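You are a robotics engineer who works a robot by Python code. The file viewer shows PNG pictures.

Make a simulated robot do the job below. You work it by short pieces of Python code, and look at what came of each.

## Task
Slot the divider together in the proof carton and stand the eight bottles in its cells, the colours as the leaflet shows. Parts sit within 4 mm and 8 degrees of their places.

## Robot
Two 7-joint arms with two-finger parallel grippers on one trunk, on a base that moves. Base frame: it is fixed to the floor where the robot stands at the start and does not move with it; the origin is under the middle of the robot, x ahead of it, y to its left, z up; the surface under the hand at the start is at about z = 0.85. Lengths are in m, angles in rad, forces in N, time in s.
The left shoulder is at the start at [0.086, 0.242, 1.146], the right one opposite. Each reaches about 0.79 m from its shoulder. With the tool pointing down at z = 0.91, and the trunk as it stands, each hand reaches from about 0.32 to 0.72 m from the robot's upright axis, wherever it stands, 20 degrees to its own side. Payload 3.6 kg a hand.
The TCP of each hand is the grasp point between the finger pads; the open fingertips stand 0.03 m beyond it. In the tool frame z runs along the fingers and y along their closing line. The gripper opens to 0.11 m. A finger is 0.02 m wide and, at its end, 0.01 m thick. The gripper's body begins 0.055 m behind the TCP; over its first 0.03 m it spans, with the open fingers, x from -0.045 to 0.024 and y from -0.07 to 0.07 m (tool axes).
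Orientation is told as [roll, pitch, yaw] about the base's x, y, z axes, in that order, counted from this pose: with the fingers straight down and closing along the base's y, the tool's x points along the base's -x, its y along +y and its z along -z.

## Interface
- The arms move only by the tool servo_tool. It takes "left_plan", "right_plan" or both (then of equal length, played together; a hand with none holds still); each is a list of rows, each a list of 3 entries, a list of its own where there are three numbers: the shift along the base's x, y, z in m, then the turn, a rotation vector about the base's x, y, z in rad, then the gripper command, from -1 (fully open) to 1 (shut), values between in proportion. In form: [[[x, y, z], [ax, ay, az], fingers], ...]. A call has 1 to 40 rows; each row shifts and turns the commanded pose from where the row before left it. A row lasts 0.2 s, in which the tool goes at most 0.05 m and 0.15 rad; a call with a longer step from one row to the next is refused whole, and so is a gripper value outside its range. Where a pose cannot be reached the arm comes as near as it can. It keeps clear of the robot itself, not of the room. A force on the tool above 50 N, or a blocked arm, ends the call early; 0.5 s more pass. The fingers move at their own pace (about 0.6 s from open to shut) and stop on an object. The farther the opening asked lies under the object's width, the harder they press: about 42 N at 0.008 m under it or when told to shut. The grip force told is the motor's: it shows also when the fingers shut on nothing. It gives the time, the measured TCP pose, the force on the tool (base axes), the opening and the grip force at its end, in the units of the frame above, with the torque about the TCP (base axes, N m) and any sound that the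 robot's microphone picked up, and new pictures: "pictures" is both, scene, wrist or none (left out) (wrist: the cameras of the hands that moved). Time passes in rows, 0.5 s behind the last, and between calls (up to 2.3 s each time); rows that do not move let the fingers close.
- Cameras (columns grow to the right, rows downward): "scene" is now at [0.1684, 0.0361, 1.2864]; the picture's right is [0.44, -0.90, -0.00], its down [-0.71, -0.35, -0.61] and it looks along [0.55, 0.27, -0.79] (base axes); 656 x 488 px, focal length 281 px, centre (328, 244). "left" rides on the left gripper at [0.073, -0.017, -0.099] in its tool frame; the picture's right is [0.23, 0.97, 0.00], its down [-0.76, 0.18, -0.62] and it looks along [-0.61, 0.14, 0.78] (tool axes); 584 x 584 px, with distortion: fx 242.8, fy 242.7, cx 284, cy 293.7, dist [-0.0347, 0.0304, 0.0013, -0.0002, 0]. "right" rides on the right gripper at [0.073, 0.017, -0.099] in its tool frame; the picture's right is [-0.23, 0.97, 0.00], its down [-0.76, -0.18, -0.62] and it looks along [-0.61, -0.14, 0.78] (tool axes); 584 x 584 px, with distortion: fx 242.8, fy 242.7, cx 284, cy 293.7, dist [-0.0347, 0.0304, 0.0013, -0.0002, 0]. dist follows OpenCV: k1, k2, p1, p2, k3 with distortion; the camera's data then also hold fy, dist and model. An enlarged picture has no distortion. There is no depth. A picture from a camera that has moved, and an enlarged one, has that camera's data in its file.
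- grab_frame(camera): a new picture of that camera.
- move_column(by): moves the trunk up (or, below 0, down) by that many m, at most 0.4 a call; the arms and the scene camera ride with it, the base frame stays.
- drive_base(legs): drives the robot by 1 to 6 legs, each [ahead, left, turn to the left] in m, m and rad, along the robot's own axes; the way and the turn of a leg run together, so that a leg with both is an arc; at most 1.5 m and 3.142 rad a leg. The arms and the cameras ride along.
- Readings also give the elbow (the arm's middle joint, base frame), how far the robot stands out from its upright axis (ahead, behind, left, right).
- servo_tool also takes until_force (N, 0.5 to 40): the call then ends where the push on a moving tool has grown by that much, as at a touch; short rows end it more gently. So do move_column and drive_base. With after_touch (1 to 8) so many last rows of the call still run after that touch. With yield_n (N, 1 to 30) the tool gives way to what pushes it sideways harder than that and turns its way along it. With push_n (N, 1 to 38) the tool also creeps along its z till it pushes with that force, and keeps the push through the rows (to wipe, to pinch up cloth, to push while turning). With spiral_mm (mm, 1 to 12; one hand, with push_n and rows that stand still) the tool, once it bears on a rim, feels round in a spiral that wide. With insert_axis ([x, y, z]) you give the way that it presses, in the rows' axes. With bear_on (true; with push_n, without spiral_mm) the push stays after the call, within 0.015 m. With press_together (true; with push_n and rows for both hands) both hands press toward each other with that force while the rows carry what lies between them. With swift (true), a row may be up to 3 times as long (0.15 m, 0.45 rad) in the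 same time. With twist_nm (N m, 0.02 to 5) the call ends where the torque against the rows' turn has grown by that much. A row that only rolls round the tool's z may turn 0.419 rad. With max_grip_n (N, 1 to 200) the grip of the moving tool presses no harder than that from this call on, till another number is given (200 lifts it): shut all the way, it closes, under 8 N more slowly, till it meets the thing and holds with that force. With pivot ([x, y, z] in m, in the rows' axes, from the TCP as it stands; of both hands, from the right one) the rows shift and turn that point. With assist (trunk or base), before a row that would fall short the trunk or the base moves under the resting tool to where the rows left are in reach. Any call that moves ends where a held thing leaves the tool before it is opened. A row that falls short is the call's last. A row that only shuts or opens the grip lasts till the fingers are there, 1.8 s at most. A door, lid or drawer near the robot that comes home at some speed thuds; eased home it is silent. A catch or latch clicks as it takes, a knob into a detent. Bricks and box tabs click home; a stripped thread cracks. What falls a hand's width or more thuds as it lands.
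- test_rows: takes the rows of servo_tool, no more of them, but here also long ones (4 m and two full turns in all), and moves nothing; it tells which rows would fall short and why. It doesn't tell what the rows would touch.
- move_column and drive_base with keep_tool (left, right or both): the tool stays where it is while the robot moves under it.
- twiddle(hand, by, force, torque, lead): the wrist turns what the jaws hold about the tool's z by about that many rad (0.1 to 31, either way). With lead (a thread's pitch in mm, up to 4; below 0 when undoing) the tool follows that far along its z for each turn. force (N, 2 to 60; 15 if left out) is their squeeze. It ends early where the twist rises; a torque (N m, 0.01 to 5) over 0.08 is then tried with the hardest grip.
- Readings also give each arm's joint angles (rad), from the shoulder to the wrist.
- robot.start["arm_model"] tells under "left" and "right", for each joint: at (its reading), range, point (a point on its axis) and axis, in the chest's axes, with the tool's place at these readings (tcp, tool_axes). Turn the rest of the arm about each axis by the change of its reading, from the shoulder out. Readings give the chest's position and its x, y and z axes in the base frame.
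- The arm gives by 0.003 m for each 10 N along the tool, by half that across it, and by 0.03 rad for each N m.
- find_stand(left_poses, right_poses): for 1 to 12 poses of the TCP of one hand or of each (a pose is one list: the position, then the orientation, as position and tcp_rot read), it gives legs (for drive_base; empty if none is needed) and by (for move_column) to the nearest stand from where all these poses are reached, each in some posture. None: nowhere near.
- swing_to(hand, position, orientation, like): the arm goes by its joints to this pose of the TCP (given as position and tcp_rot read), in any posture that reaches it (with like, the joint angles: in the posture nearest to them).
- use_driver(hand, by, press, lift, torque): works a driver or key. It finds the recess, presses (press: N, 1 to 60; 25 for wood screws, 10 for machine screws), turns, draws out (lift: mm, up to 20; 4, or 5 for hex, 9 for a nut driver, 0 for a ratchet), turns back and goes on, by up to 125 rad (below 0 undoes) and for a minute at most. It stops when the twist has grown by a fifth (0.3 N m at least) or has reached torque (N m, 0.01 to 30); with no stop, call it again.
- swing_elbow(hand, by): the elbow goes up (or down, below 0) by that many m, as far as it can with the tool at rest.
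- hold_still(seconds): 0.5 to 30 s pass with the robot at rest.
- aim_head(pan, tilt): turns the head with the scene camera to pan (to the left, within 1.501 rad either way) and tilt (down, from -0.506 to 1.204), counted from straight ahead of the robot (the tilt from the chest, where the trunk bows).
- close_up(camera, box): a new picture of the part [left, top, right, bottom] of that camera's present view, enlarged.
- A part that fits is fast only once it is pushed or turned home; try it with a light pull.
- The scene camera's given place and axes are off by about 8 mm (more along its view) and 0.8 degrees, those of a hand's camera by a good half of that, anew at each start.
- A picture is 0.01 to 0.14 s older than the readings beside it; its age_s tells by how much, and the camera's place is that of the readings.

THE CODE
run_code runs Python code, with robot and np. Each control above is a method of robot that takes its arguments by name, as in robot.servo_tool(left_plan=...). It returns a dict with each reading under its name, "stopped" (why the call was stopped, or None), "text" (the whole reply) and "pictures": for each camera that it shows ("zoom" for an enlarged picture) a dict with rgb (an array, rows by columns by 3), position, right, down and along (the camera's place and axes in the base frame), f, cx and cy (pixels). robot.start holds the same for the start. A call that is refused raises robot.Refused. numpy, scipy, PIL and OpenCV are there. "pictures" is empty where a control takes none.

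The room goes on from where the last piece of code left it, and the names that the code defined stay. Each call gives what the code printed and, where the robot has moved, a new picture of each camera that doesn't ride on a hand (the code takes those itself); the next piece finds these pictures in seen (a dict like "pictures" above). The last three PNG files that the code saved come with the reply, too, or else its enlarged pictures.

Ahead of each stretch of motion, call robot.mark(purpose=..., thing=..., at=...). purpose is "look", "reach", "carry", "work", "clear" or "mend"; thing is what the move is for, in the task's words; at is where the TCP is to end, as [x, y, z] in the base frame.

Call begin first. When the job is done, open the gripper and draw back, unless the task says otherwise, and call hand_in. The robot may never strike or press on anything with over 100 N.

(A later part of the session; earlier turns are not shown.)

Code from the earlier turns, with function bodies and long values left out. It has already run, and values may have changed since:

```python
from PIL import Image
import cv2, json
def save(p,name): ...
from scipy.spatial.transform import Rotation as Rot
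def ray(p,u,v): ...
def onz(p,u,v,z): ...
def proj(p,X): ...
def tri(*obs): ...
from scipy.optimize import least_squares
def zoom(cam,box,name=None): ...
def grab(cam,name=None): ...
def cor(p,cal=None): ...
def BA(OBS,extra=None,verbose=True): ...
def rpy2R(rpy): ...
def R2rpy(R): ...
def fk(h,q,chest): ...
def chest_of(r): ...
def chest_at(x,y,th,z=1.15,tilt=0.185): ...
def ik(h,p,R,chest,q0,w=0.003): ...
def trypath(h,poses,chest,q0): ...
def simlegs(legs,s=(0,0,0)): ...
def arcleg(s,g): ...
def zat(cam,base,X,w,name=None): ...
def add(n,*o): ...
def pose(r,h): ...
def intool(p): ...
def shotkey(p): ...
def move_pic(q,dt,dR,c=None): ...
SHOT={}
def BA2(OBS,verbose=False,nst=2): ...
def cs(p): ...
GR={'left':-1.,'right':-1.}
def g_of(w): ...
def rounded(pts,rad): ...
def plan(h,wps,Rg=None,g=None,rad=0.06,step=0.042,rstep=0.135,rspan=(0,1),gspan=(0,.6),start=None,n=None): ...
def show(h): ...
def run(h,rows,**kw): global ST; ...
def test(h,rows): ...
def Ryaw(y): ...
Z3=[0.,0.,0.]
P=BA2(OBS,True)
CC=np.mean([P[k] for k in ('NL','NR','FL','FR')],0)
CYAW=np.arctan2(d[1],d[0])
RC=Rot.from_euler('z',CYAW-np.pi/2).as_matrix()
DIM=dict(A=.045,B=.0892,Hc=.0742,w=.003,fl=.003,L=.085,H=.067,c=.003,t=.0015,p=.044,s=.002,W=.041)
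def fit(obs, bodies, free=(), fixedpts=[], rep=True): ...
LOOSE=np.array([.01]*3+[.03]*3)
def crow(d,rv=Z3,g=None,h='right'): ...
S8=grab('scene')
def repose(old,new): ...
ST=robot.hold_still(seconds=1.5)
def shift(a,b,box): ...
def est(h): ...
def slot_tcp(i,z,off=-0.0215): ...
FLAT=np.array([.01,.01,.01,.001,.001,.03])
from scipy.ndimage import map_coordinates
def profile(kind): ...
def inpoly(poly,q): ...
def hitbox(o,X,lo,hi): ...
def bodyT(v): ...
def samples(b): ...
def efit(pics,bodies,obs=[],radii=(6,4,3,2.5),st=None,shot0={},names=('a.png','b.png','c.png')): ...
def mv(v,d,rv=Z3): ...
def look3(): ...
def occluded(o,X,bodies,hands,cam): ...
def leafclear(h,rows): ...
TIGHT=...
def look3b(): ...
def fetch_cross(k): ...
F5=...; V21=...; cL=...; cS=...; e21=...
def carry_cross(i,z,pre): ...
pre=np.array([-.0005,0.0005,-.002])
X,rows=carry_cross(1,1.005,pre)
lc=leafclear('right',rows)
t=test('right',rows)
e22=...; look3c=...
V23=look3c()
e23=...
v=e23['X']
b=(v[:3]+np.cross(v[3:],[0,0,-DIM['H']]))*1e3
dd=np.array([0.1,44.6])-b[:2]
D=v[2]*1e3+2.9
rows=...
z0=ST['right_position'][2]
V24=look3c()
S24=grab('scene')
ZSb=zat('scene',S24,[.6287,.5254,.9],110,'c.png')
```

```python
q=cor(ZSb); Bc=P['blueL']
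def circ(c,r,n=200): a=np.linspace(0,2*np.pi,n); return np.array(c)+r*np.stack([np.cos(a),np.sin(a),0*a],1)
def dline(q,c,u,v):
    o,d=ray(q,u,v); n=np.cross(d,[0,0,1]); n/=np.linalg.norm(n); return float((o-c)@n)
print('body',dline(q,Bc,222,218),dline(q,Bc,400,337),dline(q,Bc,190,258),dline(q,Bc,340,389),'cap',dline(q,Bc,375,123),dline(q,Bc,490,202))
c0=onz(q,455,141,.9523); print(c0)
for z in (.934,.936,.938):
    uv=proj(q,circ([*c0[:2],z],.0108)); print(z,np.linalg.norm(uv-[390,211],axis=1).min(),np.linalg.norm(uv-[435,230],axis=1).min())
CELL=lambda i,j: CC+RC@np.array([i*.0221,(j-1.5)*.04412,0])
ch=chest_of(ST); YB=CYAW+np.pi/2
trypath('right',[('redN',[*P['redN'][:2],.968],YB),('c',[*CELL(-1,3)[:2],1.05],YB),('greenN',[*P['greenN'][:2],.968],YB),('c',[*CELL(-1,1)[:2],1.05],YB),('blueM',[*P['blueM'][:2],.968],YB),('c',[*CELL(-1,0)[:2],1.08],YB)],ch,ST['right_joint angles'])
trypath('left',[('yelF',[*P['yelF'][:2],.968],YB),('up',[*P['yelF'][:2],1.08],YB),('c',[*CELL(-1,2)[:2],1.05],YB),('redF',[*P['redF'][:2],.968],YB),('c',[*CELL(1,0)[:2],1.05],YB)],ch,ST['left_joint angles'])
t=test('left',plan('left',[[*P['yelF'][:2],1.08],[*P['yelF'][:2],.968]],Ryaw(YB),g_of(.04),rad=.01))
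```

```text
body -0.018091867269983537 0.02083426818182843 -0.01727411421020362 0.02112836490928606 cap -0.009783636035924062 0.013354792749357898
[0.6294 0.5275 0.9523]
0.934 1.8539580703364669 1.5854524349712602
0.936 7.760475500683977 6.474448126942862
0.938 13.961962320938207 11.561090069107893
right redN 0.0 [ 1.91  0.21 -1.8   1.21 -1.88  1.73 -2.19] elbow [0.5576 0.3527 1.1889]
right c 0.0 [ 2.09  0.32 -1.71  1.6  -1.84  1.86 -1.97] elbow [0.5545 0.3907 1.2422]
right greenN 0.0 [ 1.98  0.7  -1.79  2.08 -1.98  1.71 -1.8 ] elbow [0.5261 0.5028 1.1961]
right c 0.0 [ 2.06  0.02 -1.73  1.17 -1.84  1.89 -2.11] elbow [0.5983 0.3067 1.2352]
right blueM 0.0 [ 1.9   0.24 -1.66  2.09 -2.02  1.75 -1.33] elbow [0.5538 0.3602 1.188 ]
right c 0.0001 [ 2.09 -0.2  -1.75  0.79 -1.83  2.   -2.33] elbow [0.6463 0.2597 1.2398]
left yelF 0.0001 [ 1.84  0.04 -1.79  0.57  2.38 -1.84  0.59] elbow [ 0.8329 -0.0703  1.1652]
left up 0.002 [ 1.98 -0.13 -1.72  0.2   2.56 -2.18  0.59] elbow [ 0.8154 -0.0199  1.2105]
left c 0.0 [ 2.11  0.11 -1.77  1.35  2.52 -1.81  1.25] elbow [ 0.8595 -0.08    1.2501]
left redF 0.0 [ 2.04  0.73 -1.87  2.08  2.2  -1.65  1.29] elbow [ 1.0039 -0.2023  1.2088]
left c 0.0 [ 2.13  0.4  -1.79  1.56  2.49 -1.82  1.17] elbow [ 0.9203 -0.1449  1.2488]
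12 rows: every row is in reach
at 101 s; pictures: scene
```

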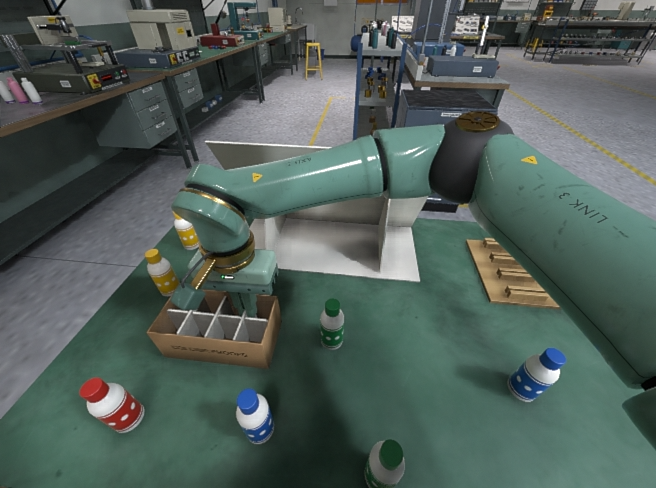

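```python
dirc=q['position'][:2]-c0[:2]; dirc/=np.linalg.norm(dirc)
zs=np.arange(.846,.925,.0002); uv=proj(q,np.c_[np.tile(c0[:2]+dirc*.0193,(len(zs),1)),zs])
pr=map_coordinates(ZSb['rgb'][...,0].astype(float),[uv[:,1]-.5,uv[:,0]-.5],order=1); gd=np.gradient(pr)
print([(round(float(zs[i]),4),round(float(gd[i]))) for i in range(1,len(zs)-1) if abs(gd[i])>3 and abs(gd[i])>=abs(gd[i-1]) and abs(gd[i])>abs(gd[i+1])])
ZG=0.966
def reach_rows(h,name,yaw,up,zc=1.015,via=[],wopen=.045):
    G=np.array([*P[name][:2],ZG]); p0,R0_=est(h); p1=p0+np.sum([u[0] for u in up],0); g0=GR[h]; GR[h]=up[-1][2]
    rows=up+plan(h,[[p0[0],p0[1],zc]]+via+[[G[0],G[1],zc],G+[0,0,.008]],Ryaw(yaw),g_of(wopen),rad=[.03]+[.08]*len(via)+[.03],rspan=(.05,.8),start=(p1,R0_),gspan=(0.1,.5))+[[[0,0,-.008],Z3,g_of(wopen-.005)]]
    GR[h]=g0; return G,rows
G,rows=reach_rows('right','redN',YB,[[[0,0,.012],Z3,g_of(.022)],[[0,0,.022],Z3,g_of(.026)]]); lc=leafclear('right',rows); print(lc,np.round(est('right')[0]+np.cumsum([r_[0] for r_ in rows],0),3))
t=test('right',rows)
if 'every row' in t['text'] and lc>.04:
    robot.mark(purpose='clear',thing='third cross strip of the divider',at=[0.609,0.083,0.97])
    run('right',[[Z3,Z3,g_of(.018)]])
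    robot.mark(purpose='reach',thing='red bottle',at=G.tolist())
    run('right',rows); print(G,est('right')[0])
    R25=grab('right','a.png'); ZS25=zat('scene',S8,[.631,.05,.91],160,'b.png'); ZL25=zoom('left',[0,40,210,250]); ZR25=zoom('right',[190,140,390,340],'c.png'); ZR25c=zoom('right',[100,0,460,360])
```

```text
[(0.851, 18), (0.8568, -24), (0.86, 25), (0.862, -29), (0.9078, 31), (0.9098, -32), (0.913, 34)]
0.053 [[0.609 0.084 0.943]
 [0.609 0.084 0.965]
 [0.609 0.084 0.977]
 [0.604 0.083 1.005]
 [0.571 0.077 1.015]
 [0.535 0.069 1.011]
 [0.524 0.067 0.986]
 [0.524 0.067 0.974]
 [0.524 0.067 0.966]]
9 rows: every row is in reach
right t 101.3 pos [0.6089, 0.0837, 0.9297] rot [0.0, 0.001, -3.068] F [-0.1, 0.4, 0.5] w 0.0181 gf 0.0 q [1.857, 0.26, -1.784, 1.574, -1.97, 1.656, -1.836] elb [0.5475, 0.3654, 1.1716] stopped None
{'left_mean force': [0.02, -0.41, -0.07], 'right_mean force': [0.02, 0.04, 0.49], "right joints allow a turn about the tool's z of": [5.236, -1.222]}
right t 103.9 pos [0.5222, 0.0662, 0.9634] rot [-0.002, -0.003, -3.075] F [0.2, -0.5, 0.2] w 0.0392 gf 0.0 q [1.918, 0.213, -1.82, 1.216, -1.874, 1.716, -2.178] elb [0.556, 0.3537, 1.1893] stopped None
{"right joints allow a turn about the tool's z of": [5.585, -0.698]}
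[0.5237 0.0669 0.966 ] [0.5224 0.0669 0.9642]
at 104 s; pictures: scene, a.png, b.png, c.png
```

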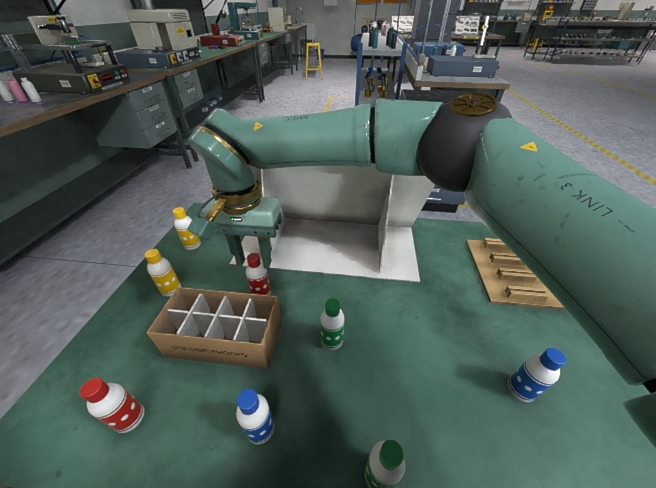

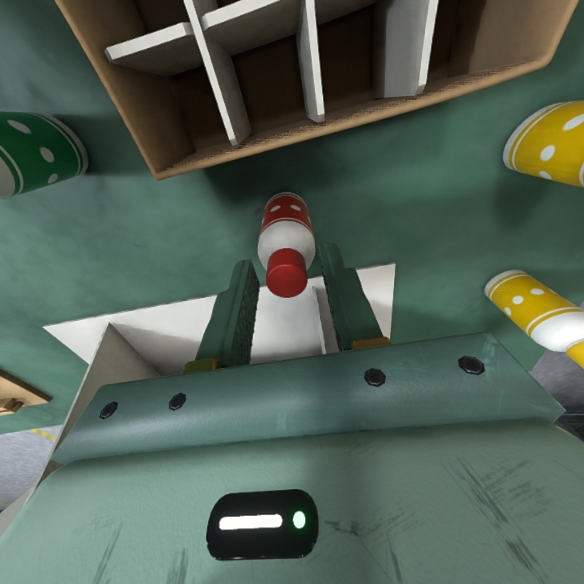

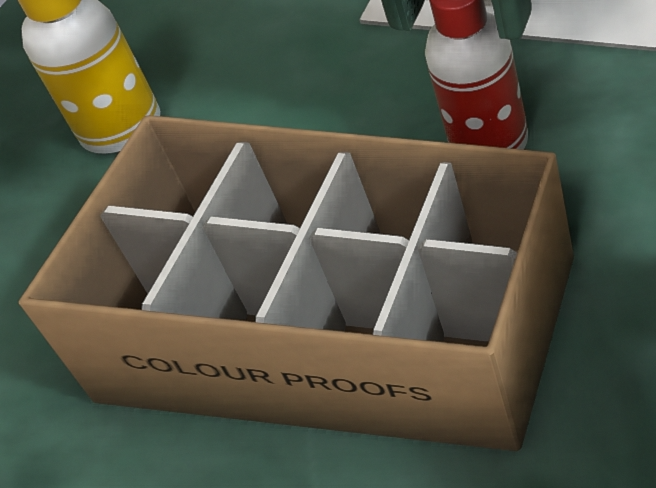

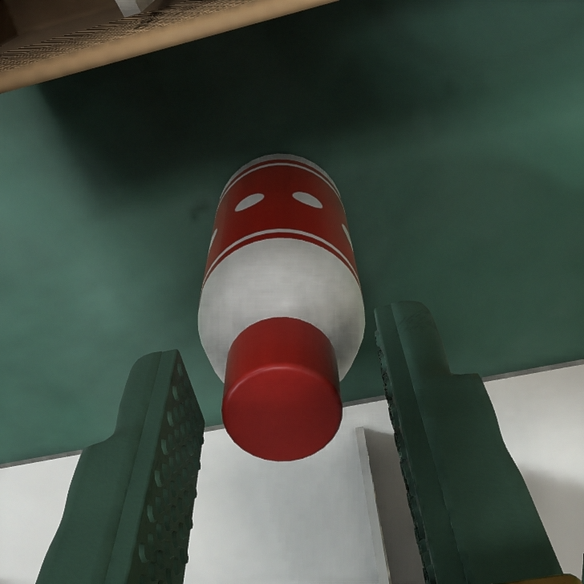

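```python
RB,RCAP=.0193,.0115
def bsamples(ol):
    az=np.arctan2(ol[1],ol[0]); d=np.hypot(*ol[:2]); X=[];Dd=[]
    for r_,zz in ((RB,np.arange(.006,.066,.0015)),(RCAP,np.arange(.086,.099,.0015))):
        if d>r_*1.3:
            for sg in (-1,1):
                a=az+sg*np.arccos(r_/d)
                for z in zz: X.append([r_*np.cos(a),r_*np.sin(a),z]); Dd.append([0,0,1])
    for r_,z,a0 in ((RB,.063,az),(RCAP,.0833,az),(RCAP-.0003,.1019,az+np.pi)):
        m=np.arccos(min(r_/d,1))*.8 if a0==az else 1.3
        for a in a0+np.linspace(-m,m,25): X.append([r_*np.cos(a),r_*np.sin(a),z]); Dd.append([-np.sin(a),np.cos(a),0])
    return np.array(X),np.array(Dd)
def hitcyl(ol,Xl,r_,z0,z1):
    d=ol-Xl; a=(d[:,:2]**2).sum(1); b=(d[:,:2]*Xl[:,:2]).sum(1); c=(Xl[:,:2]**2).sum(1)-r_*r_; disc=b*b-a*c; sq=np.sqrt(np.maximum(disc,0))
    t0=np.maximum((-b-sq)/a,(z0-Xl[:,2])/d[:,2]); t1=np.minimum((-b+sq)/a,(z1-Xl[:,2])/d[:,2]); return (disc>0)&(t1>np.maximum(t0,0))
def occ2(o,X,cur,hands,cam,me):
    occ=occluded(o,X,{b:v for b,v in cur.items() if b[0]!='B'},hands,cam)
    for b,v in list(cur.items())+[('Bfix',v) for v in OTHERS()]:
        if b[0]=='B' and b!=me:
            t,R=bodyT(v); ol=R.T@(o-t); Xl=(X-t)@R; occ|=hitcyl(ol,Xl,RB+.0015,-.001,.079)|hitcyl(ol,Xl,RCAP+.0015,.07,.104)
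    return occ
PLACED={}; ONTABLE=['redN','redF','greenN','greenF','blueM','blueL','yelN','yelF']
def OTHERS(): return [np.r_[i*.0221,(j-1.5)*.0441,-.0691,0,0,0] for i,j in PLACED]+[np.r_[RC.T@(P[n]-[0,0,.1023]-CC),0,0,0] for n in ONTABLE]
def efit2(pics,bodies,obs=[],radii=(9,7,5,4,3,2.5),st=None,shot0={},names=('a.png','b.png','c.png'),quiet=False,shsd=1):
    st=st or ST; hands={h:(*pose(st,h),st[h+'_width']) for h in ('left','right')}
    bn=list(bodies); shots=[]; allp=list({id(p):p for p in list(pics)+[o[0] for o in obs]}.values())
    for p in allp:
        if shotkey(p) not in shots: shots.append(shotkey(p))
    nb=6*len(bn); x=np.concatenate([bodies[b][0] for b in bn]+[SHOT.get(k,shot0.get(k[0],np.zeros(6))) for k in shots]); SM={b:samples(b) for b in bn if b[0]!='B'}
    img={id(p):cv2.GaussianBlur(p['rgb'].astype(np.float32),(0,0),.8) for p in pics}; base={id(p):cor(p) for p in allp}; si={id(p):shots.index(shotkey(p)) for p in allp}
    def camof(p,x):
        s=x[nb+6*si[id(p)]:][:6]; return move_pic(base[id(p)],s[:3],Rot.from_rotvec(s[3:]).as_matrix())
    pts=[(p,b,P[ex] if b=='W' else np.array(eval(ex,{},DIM),float),u,v) for p,b,ex,u,v in obs]
    for rad in radii:
        M=[]; cur={b:x[6*i:6*i+6] for i,b in enumerate(bn)}
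        for p in pics:
            q=camof(p,x); H_,W_=img[id(p)].shape[:2]
            for i,b in enumerate(bn):
                t,R=bodyT(cur[b]); Xl,Dl=bsamples(R.T@(q['position']-t)) if b[0]=='B' else SM[b]; X=Xl@R.T+t; uv=proj(q,X)
                ok=~occ2(q['position'],X,cur,hands,p['cam'],b)&(uv[:,0]>9)&(uv[:,0]<W_-9)&(uv[:,1]>9)&(uv[:,1]<H_-9)
                if ok.sum()<3: continue
                Xl,X,uv=Xl[ok],X[ok],uv[ok]; tg=proj(q,X+Dl[ok]@R.T*1e-4)-uv; tg/=np.linalg.norm(tg,axis=1)[:,None]; nr=tg[:,::-1]*[1,-1]
                ss=np.arange(-rad-.5,rad+.51,.25); pr=0
                for al in (-1.5,0,1.5):
                    Q=(uv[:,None]+nr[:,None]*ss[None,:,None]+tg[:,None]*al-.5).astype(np.float32); pr=pr+cv2.remap(img[id(p)],Q[...,0],Q[...,1],cv2.INTER_LINEAR,borderMode=cv2.BORDER_REPLICATE)/3
                g=np.linalg.norm(pr[:,4:]-pr[:,:-4],axis=2)/1.73; sc=ss[2:-2]; j=(g*np.exp(-(sc/rad)**2/2)).argmax(1); ar=np.arange(len(j))
                for _ in range(6): j=np.clip(j+np.where(g[ar,np.minimum(j+1,len(sc)-1)]>g[ar,j],1,np.where(g[ar,np.maximum(j-1,0)]>g[ar,j],-1,0)),0,len(sc)-1)
                k=(g[ar,j]>3)&(j>0)&(j<len(sc)-1)
                M.append((p,i,Xl[k],(uv+nr*sc[j][:,None])[k],nr[k],uv))
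        def res(x):
            out=[]; cam={id(p):camof(p,x) for p in allp}; TT=[bodyT(x[6*i:6*i+6]) for i in range(len(bn))]
            for p,i,Xl,uv,nr,_ in M:
                if len(Xl): out.append(((proj(cam[id(p)],Xl@TT[i][1].T+TT[i][0])-uv)*nr).sum(1)/1.2)
            for p,b,X,u,v in pts:
                X=X if b=='W' else CC+RC@X if b=='C' else TT[bn.index(b)][1]@X+TT[bn.index(b)][0]
                out.append((proj(cam[id(p)],X)[0]-[u,v])/1.0)
            out.append((x[nb:].reshape(-1,6)/([.001]*3+[.002]*3)/shsd).ravel())
            for i,b in enumerate(bn): out.append((x[6*i:6*i+6]-bodies[b][0])/bodies[b][1])
            return np.concatenate(out)
        ne=sum(len(m[2]) for m in M)
        def rres(x):
            r_=res(x); e=r_[:ne]; r_[:ne]=np.sign(e)*np.sqrt(2*(np.sqrt(1+e*e)-1)); return r_
        s=least_squares(rres,x,x_scale=.01,max_nfev=8); x=s.x
    out={}
    for i,b in enumerate(bn):
        v=x[6*i:6*i+6]; out[b]=v
        if not quiet or b[0]=='B': print(b,'mm',np.round(v[:3]*1e3,2),'mrad',np.round(v[3:]*1e3,1))
    for k,v in zip(shots,x[nb:].reshape(-1,6)): SHOT[k]=v; out[k[0]]=v
    print(' shots',{k[0]:np.round(SHOT[k]*1e3,1).tolist() for k in shots})
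    i0=0; stt={}
    for m in M:
        stt.setdefault((m[0]['cam'],'B' if bn[m[1]][0]=='B' else 'D'),[]).extend(np.abs(s.fun[i0:i0+len(m[2])])*1.2); i0+=len(m[2])
    out['stat']={k:(len(v),round(float(np.median(v)),2)) for k,v in stt.items() if len(v)}; print(' ',out['stat'])
    for p,nm in zip(pics,names):
        im=p['rgb'].copy()
        for m in M:
            if m[0] is p:
                for u,v in m[5]:
                    if bn[m[1]][0]=='B': im[int(v-.5):int(v-.5)+2,int(u-.5):int(u-.5)+2]=(0,255,255)
                    else: im[int(v),int(u)]=(255,0,0)
        Image.fromarray(im).save(nm)
    return out
ONTABLE.remove('redN')
dl=[shift(V21[4],ZL25,b)[:2] for b in ((13,85,60,125),(445,405,490,445),(372,530,410,565),(490,375,525,410))]; print(dl)
def cS(p): return [(p,'C','A,-B,0',19,301.7),(p,'C','A,B,0',495,352.5),(p,'C','-A,B,0',556.5,153.3),(p,'C','A,B,-Hc',522.7,451.4),(p,'C','-A,-B,0',145,116.5)]
cl_=[(p,b,e,u+d[0],v+d[1]) for (p,b,e,u,v),d in zip(cL(ZL25),dl)]
Bg=np.r_[RC.T@(P['redN']-[0,0,.1023]-CC),0,0,0]
ZS25b=zat('scene',S8,[.524,.067,.92],110)
e25=efit2([ZR25c,ZS25,ZR25,ZL25,ZS25b],{'L':(mv(e21['L'],[0,-.6,0]),FLAT),'X0':(mv(e21['X0'],[0,-.6,0]),F5),'X1':(mv(e21['X1'],[0,-.6,0]),F5),'X2':(mv(e21['X0'],[0,43.6,0]),F5),'B':(Bg,np.array([.003,.003,.002,.001,.001,.001]))},cS(ZS25)+cl_+[(R25,'C','-A,B,0',157,180.5),(R25,'C','-A,-B,0',549,66)],shot0={k:e21[k] for k in ('scene','left')})
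t_,R_=pose(ST,'right'); print('cap in tool',R_.T@(bodyT(e25['B'])[0]+[0,0,.0943]-t_-e25['right'][:3]))
```

```text
[(np.float64(-4.18), np.float64(-3.57)), (np.float64(-2.43), np.float64(-1.97)), (np.float64(-2.22), np.float64(-1.89)), (np.float64(-1.7), np.float64(-1.42))]
L mm [ 0.97 -0.23 -3.15] mrad [  0.   -0.8 -10.7]
X0 mm [ 0.42 -0.53 -3.3 ] mrad [-7.   4.7 -9.8]
X1 mm [  0.42 -44.66  -3.11] mrad [18.8 -1.3 -5.2]
X2 mm [ 1.4  43.84 -3.3 ] mrad [-0.7  0.1  0.3]
B mm [-105.03   32.42  -72.59] mrad [ 0.2 -0.4  0. ]
 shots {'right': [1.1, -0.8, 1.2, -0.4, -0.7, 1.2], 'scene': [-0.0, -0.7, 0.3, -1.0, -0.5, 1.5], 'left': [0.9, -0.0, -0.2, 1.2, 0.2, 1.3]}
  {('right', 'D'): (395, 0.27), ('right', 'B'): (337, 0.46), ('scene', 'D'): (705, 0.25), ('scene', 'B'): (297, 0.26), ('left', 'D'): (537, 0.48), ('left', 'B'): (139, 0.27)}
cap in tool [ 0.0006 -0.0003  0.0193]
at 104 s; pictures: a.png, b.png, c.png
```

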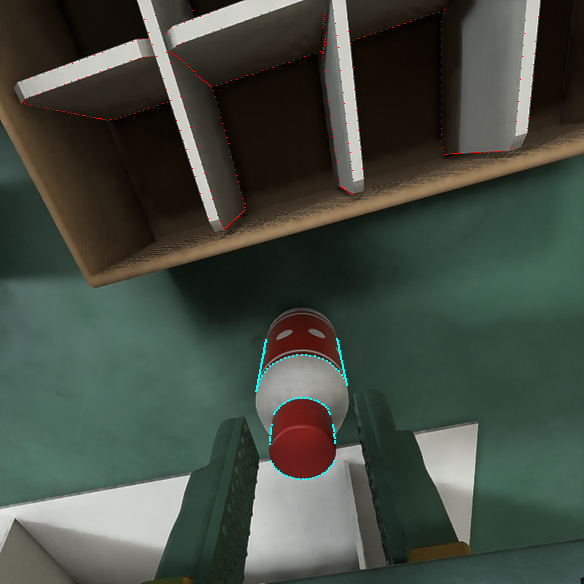

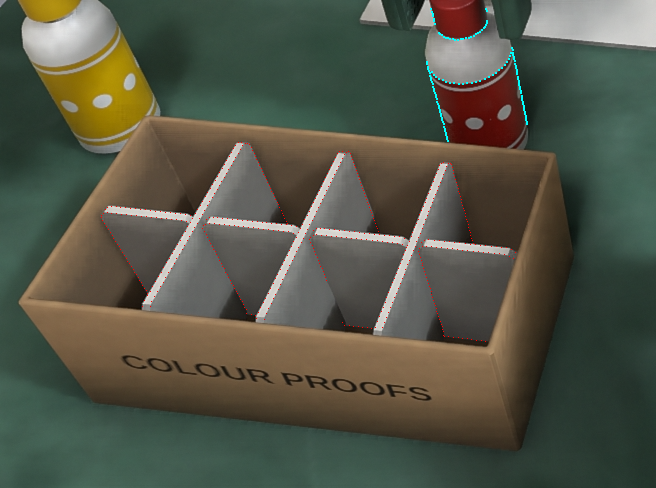

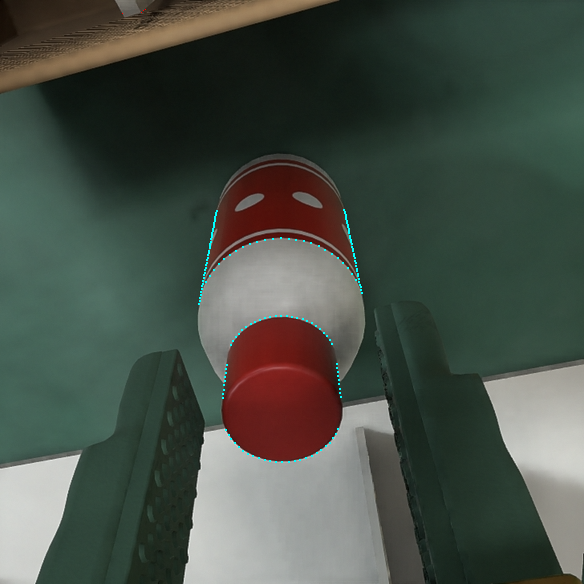

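```python
DIV={k:e25[k] for k in ('L','X0','X1','X2')}; SH0={k:e25[k] for k in ('scene','left')}
def cellc(i,j):
    y0=(j-1.5)*.0441; x0=i*.022; L=DIV['L']; lx=L[0]-L[5]*y0
    ys=[-.0882]+[DIV[k][1]+DIV[k][5]*x0 for k in ('X1','X0','X2')]+[.0882]
    return np.array([(lx+i*.0441+.004*y0)/2,(ys[j]+ys[j+1])/2])
def cellw(i,j,z): X=CC+RC@np.r_[cellc(i,j),0]; X[2]=z; return X
def carry_rows(h,i,j,pre,zc,yaw,off=(0,0),via=[]):
    p0,R0_=est(h); p0=p0+pre; X=cellw(i,j,p0[2]+.0726+.006)-np.r_[off,0]
    return X,plan(h,[[p0[0],p0[1],zc]]+via+[[X[0],X[1],zc],X],Ryaw(yaw),1.0,rad=[(.03,.03)]+[.08]*len(via)+[(.02,.015)],rspan=(.25,.9),start=(p0,R0_),gspan=(0,1e-6),step=.038)
BSD=np.array([.005,.005,.004,.012,.012,.001])
def measure(h,zg,guess=None,**kw):
    t_,R_=est(h); Bw=t_+R_@[0,0,zg-.851]; g=np.r_[RC.T@(Bw-CC),0,0,0] if guess is None else guess
    o='left' if h=='right' else 'right'; S=grab('scene'); pics=[zoom(h,[150,90,420,360]),zat('scene',S,(Bw+[0,0,.03])*.6+CC*.4,150)]
    O=grab(o); u,v=proj(cor(O),Bw)[0]
    if 0<u<584 and 0<v<300 and (Bw-O['position'])@O['along']>0: pics.append(zat(o,O,(Bw+CC)/2,200))
    return efit2(pics,{**{k:(v,TIGHT*.7) for k,v in DIV.items()},'B':(g,BSD)},shot0={k:v for k,v in SH0.items() if k!=h},quiet=True,**kw)
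pre=np.array([0.0005,-.0002,.0015]); X,rows=carry_rows('right',-1,3,pre,1.058,YB); lc=leafclear('right',rows); print(lc)
t=test('right',rows)
if 'every row' in t['text'] and lc>.04:
    run('right',[[pre.tolist(),Z3,g_of(.032)],[Z3,Z3,1.0]],max_grip_n=20); zg=est('right')[0][2]
    robot.mark(purpose='carry',thing='red bottle',at=cellw(-1,3,.970).tolist())
    run('right',rows); print(X,est('right')[0])
    e=measure('right',zg); print('cell',cellc(-1,3)*1e3)
```

```text
0.053
7 rows: every row is in reach
right t 105.9 pos [0.5218, 0.0664, 0.9663] rot [0.0, 0.001, -3.075] F [0.1, 0.0, 0.0] w 0.0214 gf 20.3 q [1.92, 0.215, -1.817, 1.216, -1.871, 1.717, -2.182] elb [0.5584, 0.3524, 1.1892] stopped None
{"right joints allow a turn about the tool's z of": [5.585, -0.698]}
right t 107.7 pos [0.605, 0.1056, 1.0468] rot [0.001, -0.002, -3.068] F [-0.4, 0.0, 0.4] w 0.0214 gf 20.5 q [2.096, 0.328, -1.716, 1.62, -1.838, 1.843, -1.953] elb [0.553, 0.3898, 1.2409] stopped None
{"right joints allow a turn about the tool's z of": [5.411, -1.047]}
[0.605  0.1054 1.0443] [0.6048 0.1057 1.0475]
B mm [-19.63  64.79   8.31] mrad [ -4.1 -15.1  -0. ]
 shots {'right': [-0.8, -1.4, 1.5, 1.4, 2.3, 0.7], 'scene': [-0.2, -1.0, -0.5, -1.1, -0.0, 1.2], 'left': [0.4, 0.7, -0.5, -0.3, 0.1, 1.1]}
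  {('right', 'D'): (591, 0.34), ('right', 'B'): (132, 0.27), ('scene', 'D'): (542, 0.26), ('scene', 'B'): (125, 0.23), ('left', 'D'): (581, 0.47), ('left', 'B'): (20, 0.27)}
cell [-21.0798  66.0178]
at 108 s; pictures: scene, a.png, b.png, c.png
```

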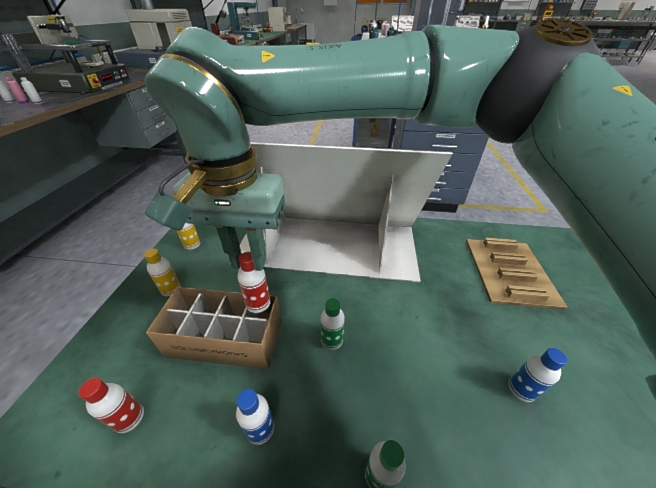

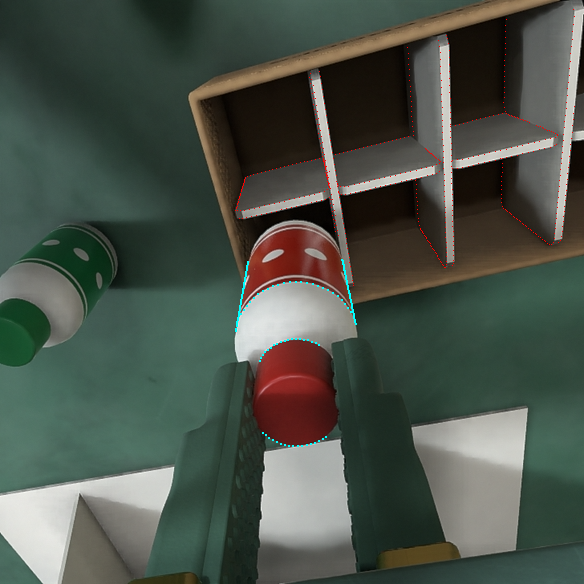

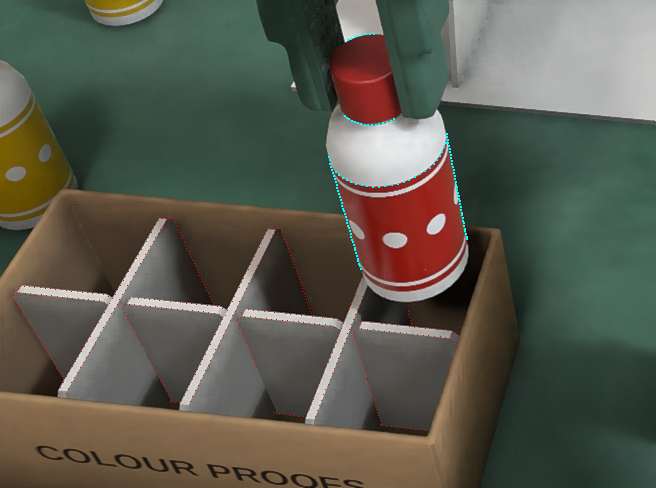

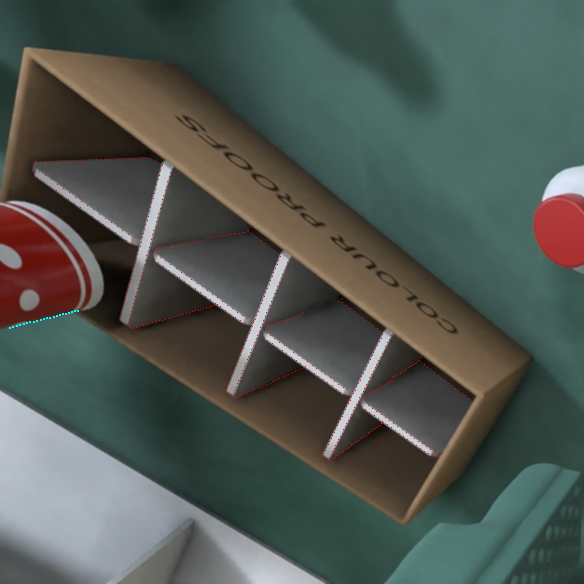

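```python
def insert(h,i,j,e,zg):
    v=e['B']; dd=(cellc(i,j)-v[:2])*1e3
    if np.abs(dd).max()>.7:
        dz=-(v[2]*1e3-1.5); k=.8
        run(h,[crow([k*dd[0],k*dd[1],dz*.55],h=h),crow([0,0,dz*.45],h=h)])
        e=measure(h,zg,guess=mv(v,[*(k*dd),dz]),radii=(7,5,4,3,2.5)); v=e['B']; dd=(cellc(i,j)-v[:2])*1e3
    print('left to correct',dd)
    if np.abs(dd).max()>2.2: return e,False
    D=v[2]*1e3+68.6; lean=-np.cross(v[3:],[0,0,1])[:2]*30; k=np.where(np.abs(dd)>.5,.65,0)
    n=int(np.ceil((D-12)/4.9))
    rows=[crow([k[0]*dd[0],k[1]*dd[1],-1.5 if v[2]<.003 else -3],h=h),crow([0,0,-3.5 if v[2]<.003 else -3],h=h),crow([0,0,-4 if v[2]<.003 else -3],h=h)]+[crow([lean[0]/n,lean[1]/n,-(D-12)/n],h=h) for _ in range(n)]+[crow([0,0,-1.8],h=h) for _ in range(4)]
    z0=ST[h+'_position'][2]; run(h,rows,until_force=4); tr=(z0-ST[h+'_position'][2])*1e3; print('travel',round(tr,1),'of',round(D,1))
    S=grab('scene'); zat('scene',S,[.631,.045,.915],170,'b.png'); zoom(h,[120,60,450,390],'a.png')
    return e,abs(tr-D)<3
e,ok=insert('right',-1,3,e,zg); print(ok)
```

```text
right t 108.6 pos [0.6033, 0.1072, 1.0394] rot [0.003, -0.002, -3.068] F [-0.9, 0.0, -0.5] w 0.0214 gf 20.2 q [2.08, 0.335, -1.721, 1.634, -1.847, 1.827, -1.941] elb [0.5539, 0.3896, 1.2377] stopped None
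{"right joints allow a turn about the tool's z of": [5.411, -1.047]}
B mm [-20.12  66.52   0.41] mrad [ -7.9 -11.3  -0. ]
 shots {'right': [0.0, -0.7, 0.9, -0.5, -0.8, 1.4], 'scene': [-0.1, -0.6, -0.6, -2.2, 0.1, 1.3], 'left': [0.4, 0.6, -0.3, -0.5, -0.2, 0.7]}
  {('right', 'D'): (540, 0.28), ('right', 'B'): (140, 0.29), ('scene', 'D'): (536, 0.27), ('scene', 'B'): (126, 0.28), ('left', 'D'): (583, 0.47), ('left', 'B'): (23, 0.62)}
left to correct [-0.9596 -0.507 ]
right t 112.9 pos [0.6035, 0.1054, 0.9699] rot [0.001, -0.004, -3.068] F [-0.2, 0.0, 1.0] w 0.0214 gf 20.6 q [1.951, 0.333, -1.772, 1.66, -1.92, 1.705, -1.854] elb [0.5454, 0.3851, 1.1988] stopped stopped in row 19 (right hand): the force on the tool changed by as much as was asked; the commanded pose now lies on the row's line, as far along as the tool got
{"right joints allow a turn about the tool's z of": [5.236, -1.047], 'stopped in row 19 (right hand)': "the force on the tool changed by as much as was asked; the commanded pose now lies on the row's line, as far along as the tool got"}
travel 69.5 of 69.0
True
at 113 s; pictures: scene, c.png, b.png, a.png
```

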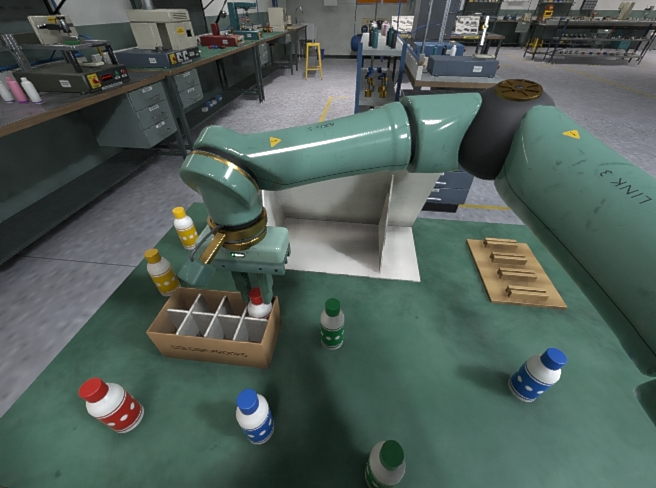

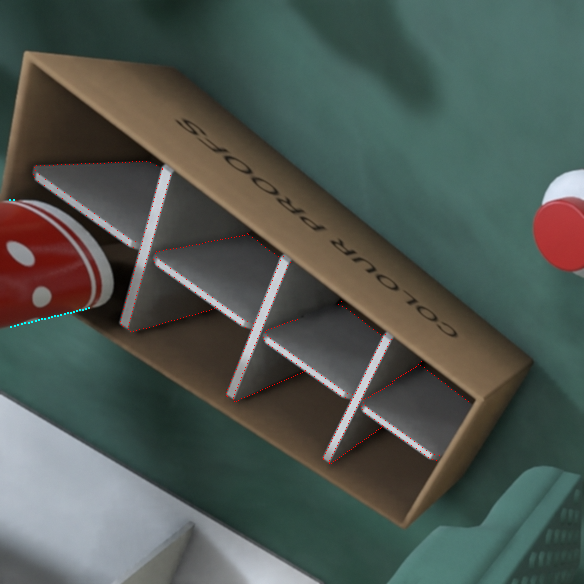

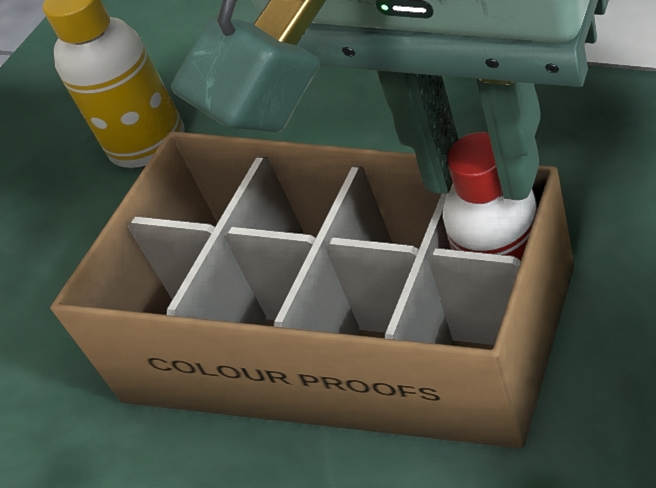

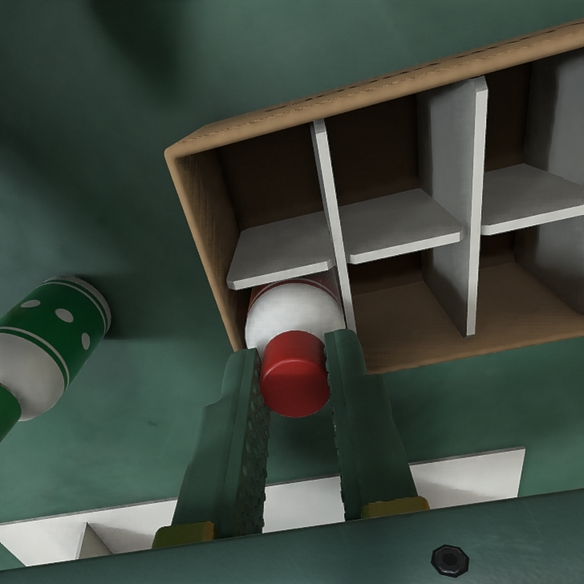

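```python
PLACED[(-1,3)]='red'; ZG=0.967
COL=lambda n:{'red':'red','gre':'green','blu':'blue','yel':'yellow'}[n[:3]]+' bottle'
def capintool(h,name):
    Bg=np.r_[RC.T@(P[name]-[0,0,.1013]-CC),0,0,0]; z=zoom(h,[170,130,400,360])
    e=efit2([z],{'B':(Bg,np.array([.004,.004,.0003,.0005,.0005,.001]))},radii=(14,11,8,6,4,3,2.5),shsd=.1,names=('c.png',))
    t_,R_=pose(ST,h); c=bodyT(e['B'])[0]+[0,0,.0943]-t_; print('cap from TCP',np.round(c*1e3,1)); return c,e
def letgo_reach(h,prev,name,yaw,**kw):
    G,rows=reach_rows(h,name,yaw,[[[0,0,.014],Z3,g_of(.036)]],zc=1.012,**kw); lc=leafclear(h,rows); t=test(h,rows)
    assert 'every row' in t['text'] and lc>.04,lc
    robot.mark(purpose='clear',thing=prev,at=(est(h)[0]+[0,0,.04]).tolist()); run(h,[[Z3,Z3,g_of(.034)]])
    robot.mark(purpose='reach',thing=COL(name),at=G.tolist()); run(h,rows)
def grip_carry(h,name,i,j,zc,yaw,**kw):
    if name in ONTABLE: ONTABLE.remove(name)
    c,e=capintool(h,name); assert np.abs(c[:2]).max()<.006 and e['stat'][(h,'B')][1]<1
    pre=np.r_[c[:2]*.75,np.clip(ZG-est(h)[0][2],-.003,.003)*.7]; pre[np.abs(pre)<.0005]=0
    X,rows=carry_rows(h,i,j,pre,zc,yaw,**kw); lc=leafclear(h,rows); t=test(h,rows)
    assert 'every row' in t['text'] and lc>.03,lc
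    run(h,[[pre.tolist(),Z3,g_of(.032)],[Z3,Z3,1.0]],max_grip_n=20); zg=est(h)[0][2]; assert .019<ST[h+'_width']<.025
    robot.mark(purpose='carry',thing=COL(name),at=cellw(i,j,.970).tolist()); run(h,rows)
    e=measure(h,zg); print('cell',cellc(i,j)*1e3); return e,zg
letgo_reach('right','red bottle','greenN',YB)
e,zg=grip_carry('right','greenN',-1,1,1.09,YB)
```

```text
8 rows: every row is in reach
right t 113.7 pos [0.6034, 0.1058, 0.9698] rot [0.001, -0.002, -3.068] F [0.4, 0.0, -0.3] w 0.034 gf 0.1 q [1.953, 0.333, -1.772, 1.662, -1.92, 1.705, -1.854] elb [0.5435, 0.3845, 1.2001] stopped None
{'left_mean force': [0.13, -0.48, -0.09], 'right_mean force': [-0.02, 0.07, 0.27], "right joints allow a turn about the tool's z of": [5.236, -1.047]}
right t 115.8 pos [0.6021, 0.2259, 0.9685] rot [0.005, 0.007, -3.066] F [0.2, -0.7, -0.9] w 0.0403 gf 0.0 q [2.0, 0.714, -1.805, 2.087, -1.957, 1.693, -1.803] elb [0.5252, 0.5039, 1.199] stopped None
{"right joints allow a turn about the tool's z of": [5.411, -1.222]}
B mm [-17.52 185.85 -73.16] mrad [ 0.1 -0.  -0. ]
 shots {'right': [0.0, 0.0, 0.1, -0.0, 0.0, -0.0]}
  {('right', 'B'): (166, 0.26)}
cap from TCP [ -2.3  -0.7 -23.8]
12 rows: every row is in reach
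right t 117.7 pos [0.5992, 0.2244, 0.9677] rot [0.003, 0.005, -3.066] F [0.3, 0.8, 0.4] w 0.0215 gf 20.0 q [1.998, 0.71, -1.808, 2.084, -1.96, 1.691, -1.805] elb [0.5272, 0.5029, 1.1991] stopped None
{"right joints allow a turn about the tool's z of": [5.411, -1.222]}
right t 120.6 pos [0.6075, 0.017, 1.0449] rot [-0.003, -0.001, -3.066] F [-1.1, -0.5, -0.8] w 0.0215 gf 20.5 q [2.077, 0.024, -1.766, 1.182, -1.792, 1.852, -2.101] elb [0.5969, 0.3084, 1.2359] stopped None
{"right joints allow a turn about the tool's z of": [5.411, -0.873]}
B mm [-23.58 -21.65   5.55] mrad [ 1.8  9.  -0. ]
 shots {'right': [0.1, -0.1, -0.3, -1.8, 1.0, 0.8], 'scene': [-0.5, -0.6, -0.8, -2.6, -0.5, 1.3], 'left': [0.8, 0.2, -0.1, -0.0, 0.2, 0.6]}
  {('right', 'D'): (639, 0.24), ('right', 'B'): (133, 0.35), ('scene', 'D'): (501, 0.25), ('scene', 'B'): (132, 0.24), ('left', 'D'): (553, 0.32), ('left', 'B'): (109, 0.3)}
cell [-21.7267 -22.4325]
at 121 s; pictures: scene, a.png, b.png, c.png
```

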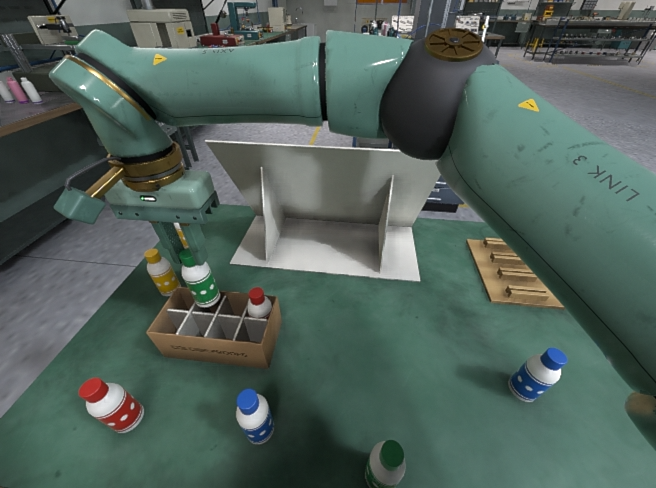

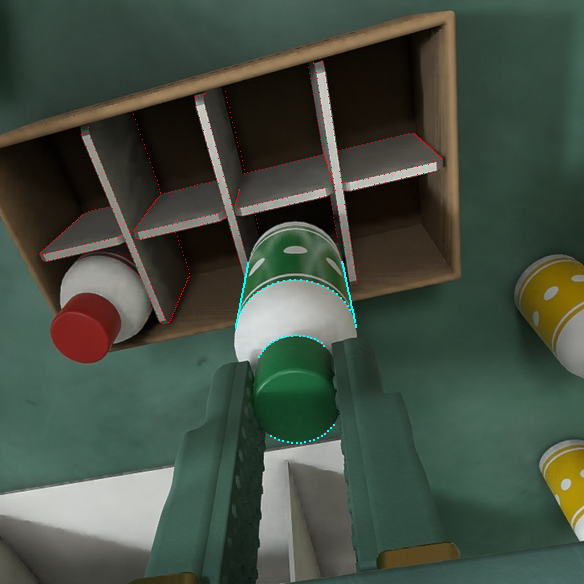

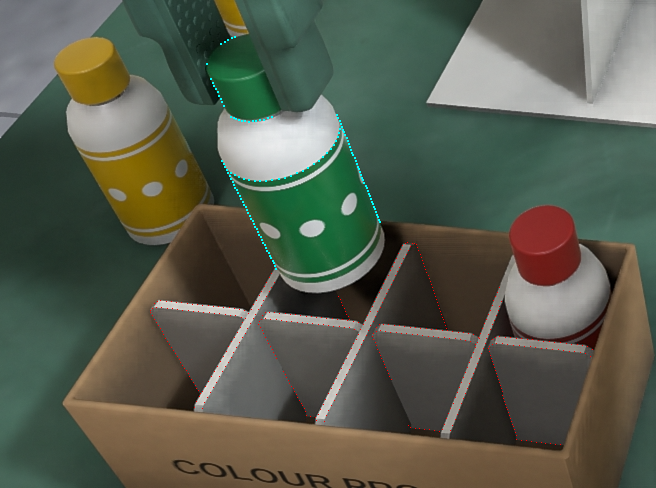

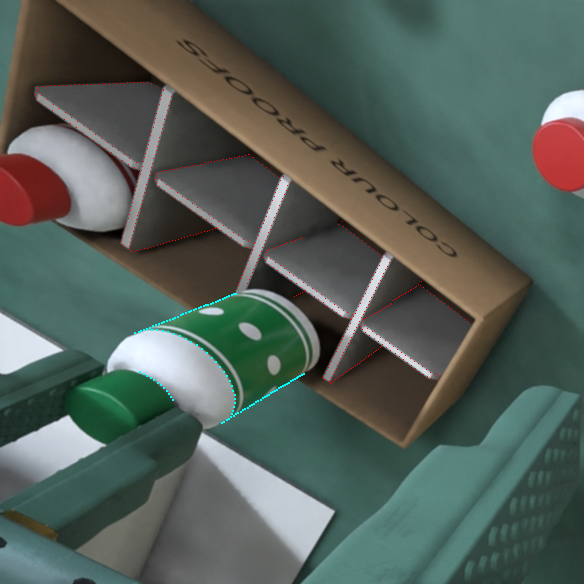

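```python
def upd(e):
    for k in DIV: DIV[k]=e[k]
    print({k:np.round(v*1e3,1).tolist() for k,v in DIV.items()})
upd(e)
e,ok=insert('right',-1,1,e,zg); print(ok)
```

```text
{'L': [0.9, -0.3, -3.1, 0.0, -1.1, -12.7], 'X0': [0.6, -0.4, -3.2, -6.5, 4.7, -11.3], 'X1': [0.3, -44.6, -3.2, 18.9, -1.3, -5.1], 'X2': [1.4, 43.8, -3.3, -0.9, 0.1, 0.5]}
right t 121.3 pos [0.6113, 0.0166, 1.041] rot [-0.003, -0.001, -3.064] F [1.0, 0.3, -0.2] w 0.0215 gf 20.1 q [2.07, 0.021, -1.766, 1.187, -1.794, 1.845, -2.089] elb [0.5997, 0.3038, 1.2354] stopped None
{"right joints allow a turn about the tool's z of": [5.411, -0.873]}
B mm [-20.94 -22.95   1.55] mrad [ 0.8 10.1 -0. ]
 shots {'right': [0.3, -0.4, -0.0, -0.8, -0.2, 0.5], 'scene': [-0.6, -0.6, -0.8, -2.7, -0.8, 1.0], 'left': [0.6, 0.1, -0.2, 0.2, 0.2, 0.1]}
  {('right', 'D'): (627, 0.24), ('right', 'B'): (138, 0.42), ('scene', 'D'): (495, 0.26), ('scene', 'B'): (128, 0.32), ('left', 'D'): (553, 0.32), ('left', 'B'): (108, 0.33)}
left to correct [-0.8425  0.6172]
right t 125.7 pos [0.6112, 0.0152, 0.9711] rot [-0.003, -0.001, -3.066] F [-0.1, 0.4, -0.8] w 0.0215 gf 20.2 q [1.943, 0.028, -1.801, 1.23, -1.843, 1.716, -1.993] elb [0.586, 0.304, 1.194] stopped stopped in row 19 (right hand): the force on the tool changed by as much as was asked; the commanded pose now lies on the row's line, as far along as the tool got
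{"right joints allow a turn about the tool's z of": [5.411, -1.047], 'stopped in row 19 (right hand)': "the force on the tool changed by as much as was asked; the commanded pose now lies on the row's line, as far along as the tool got"}
travel 69.9 of 70.1
True
at 126 s; pictures: scene, c.png, b.png, a.png
```

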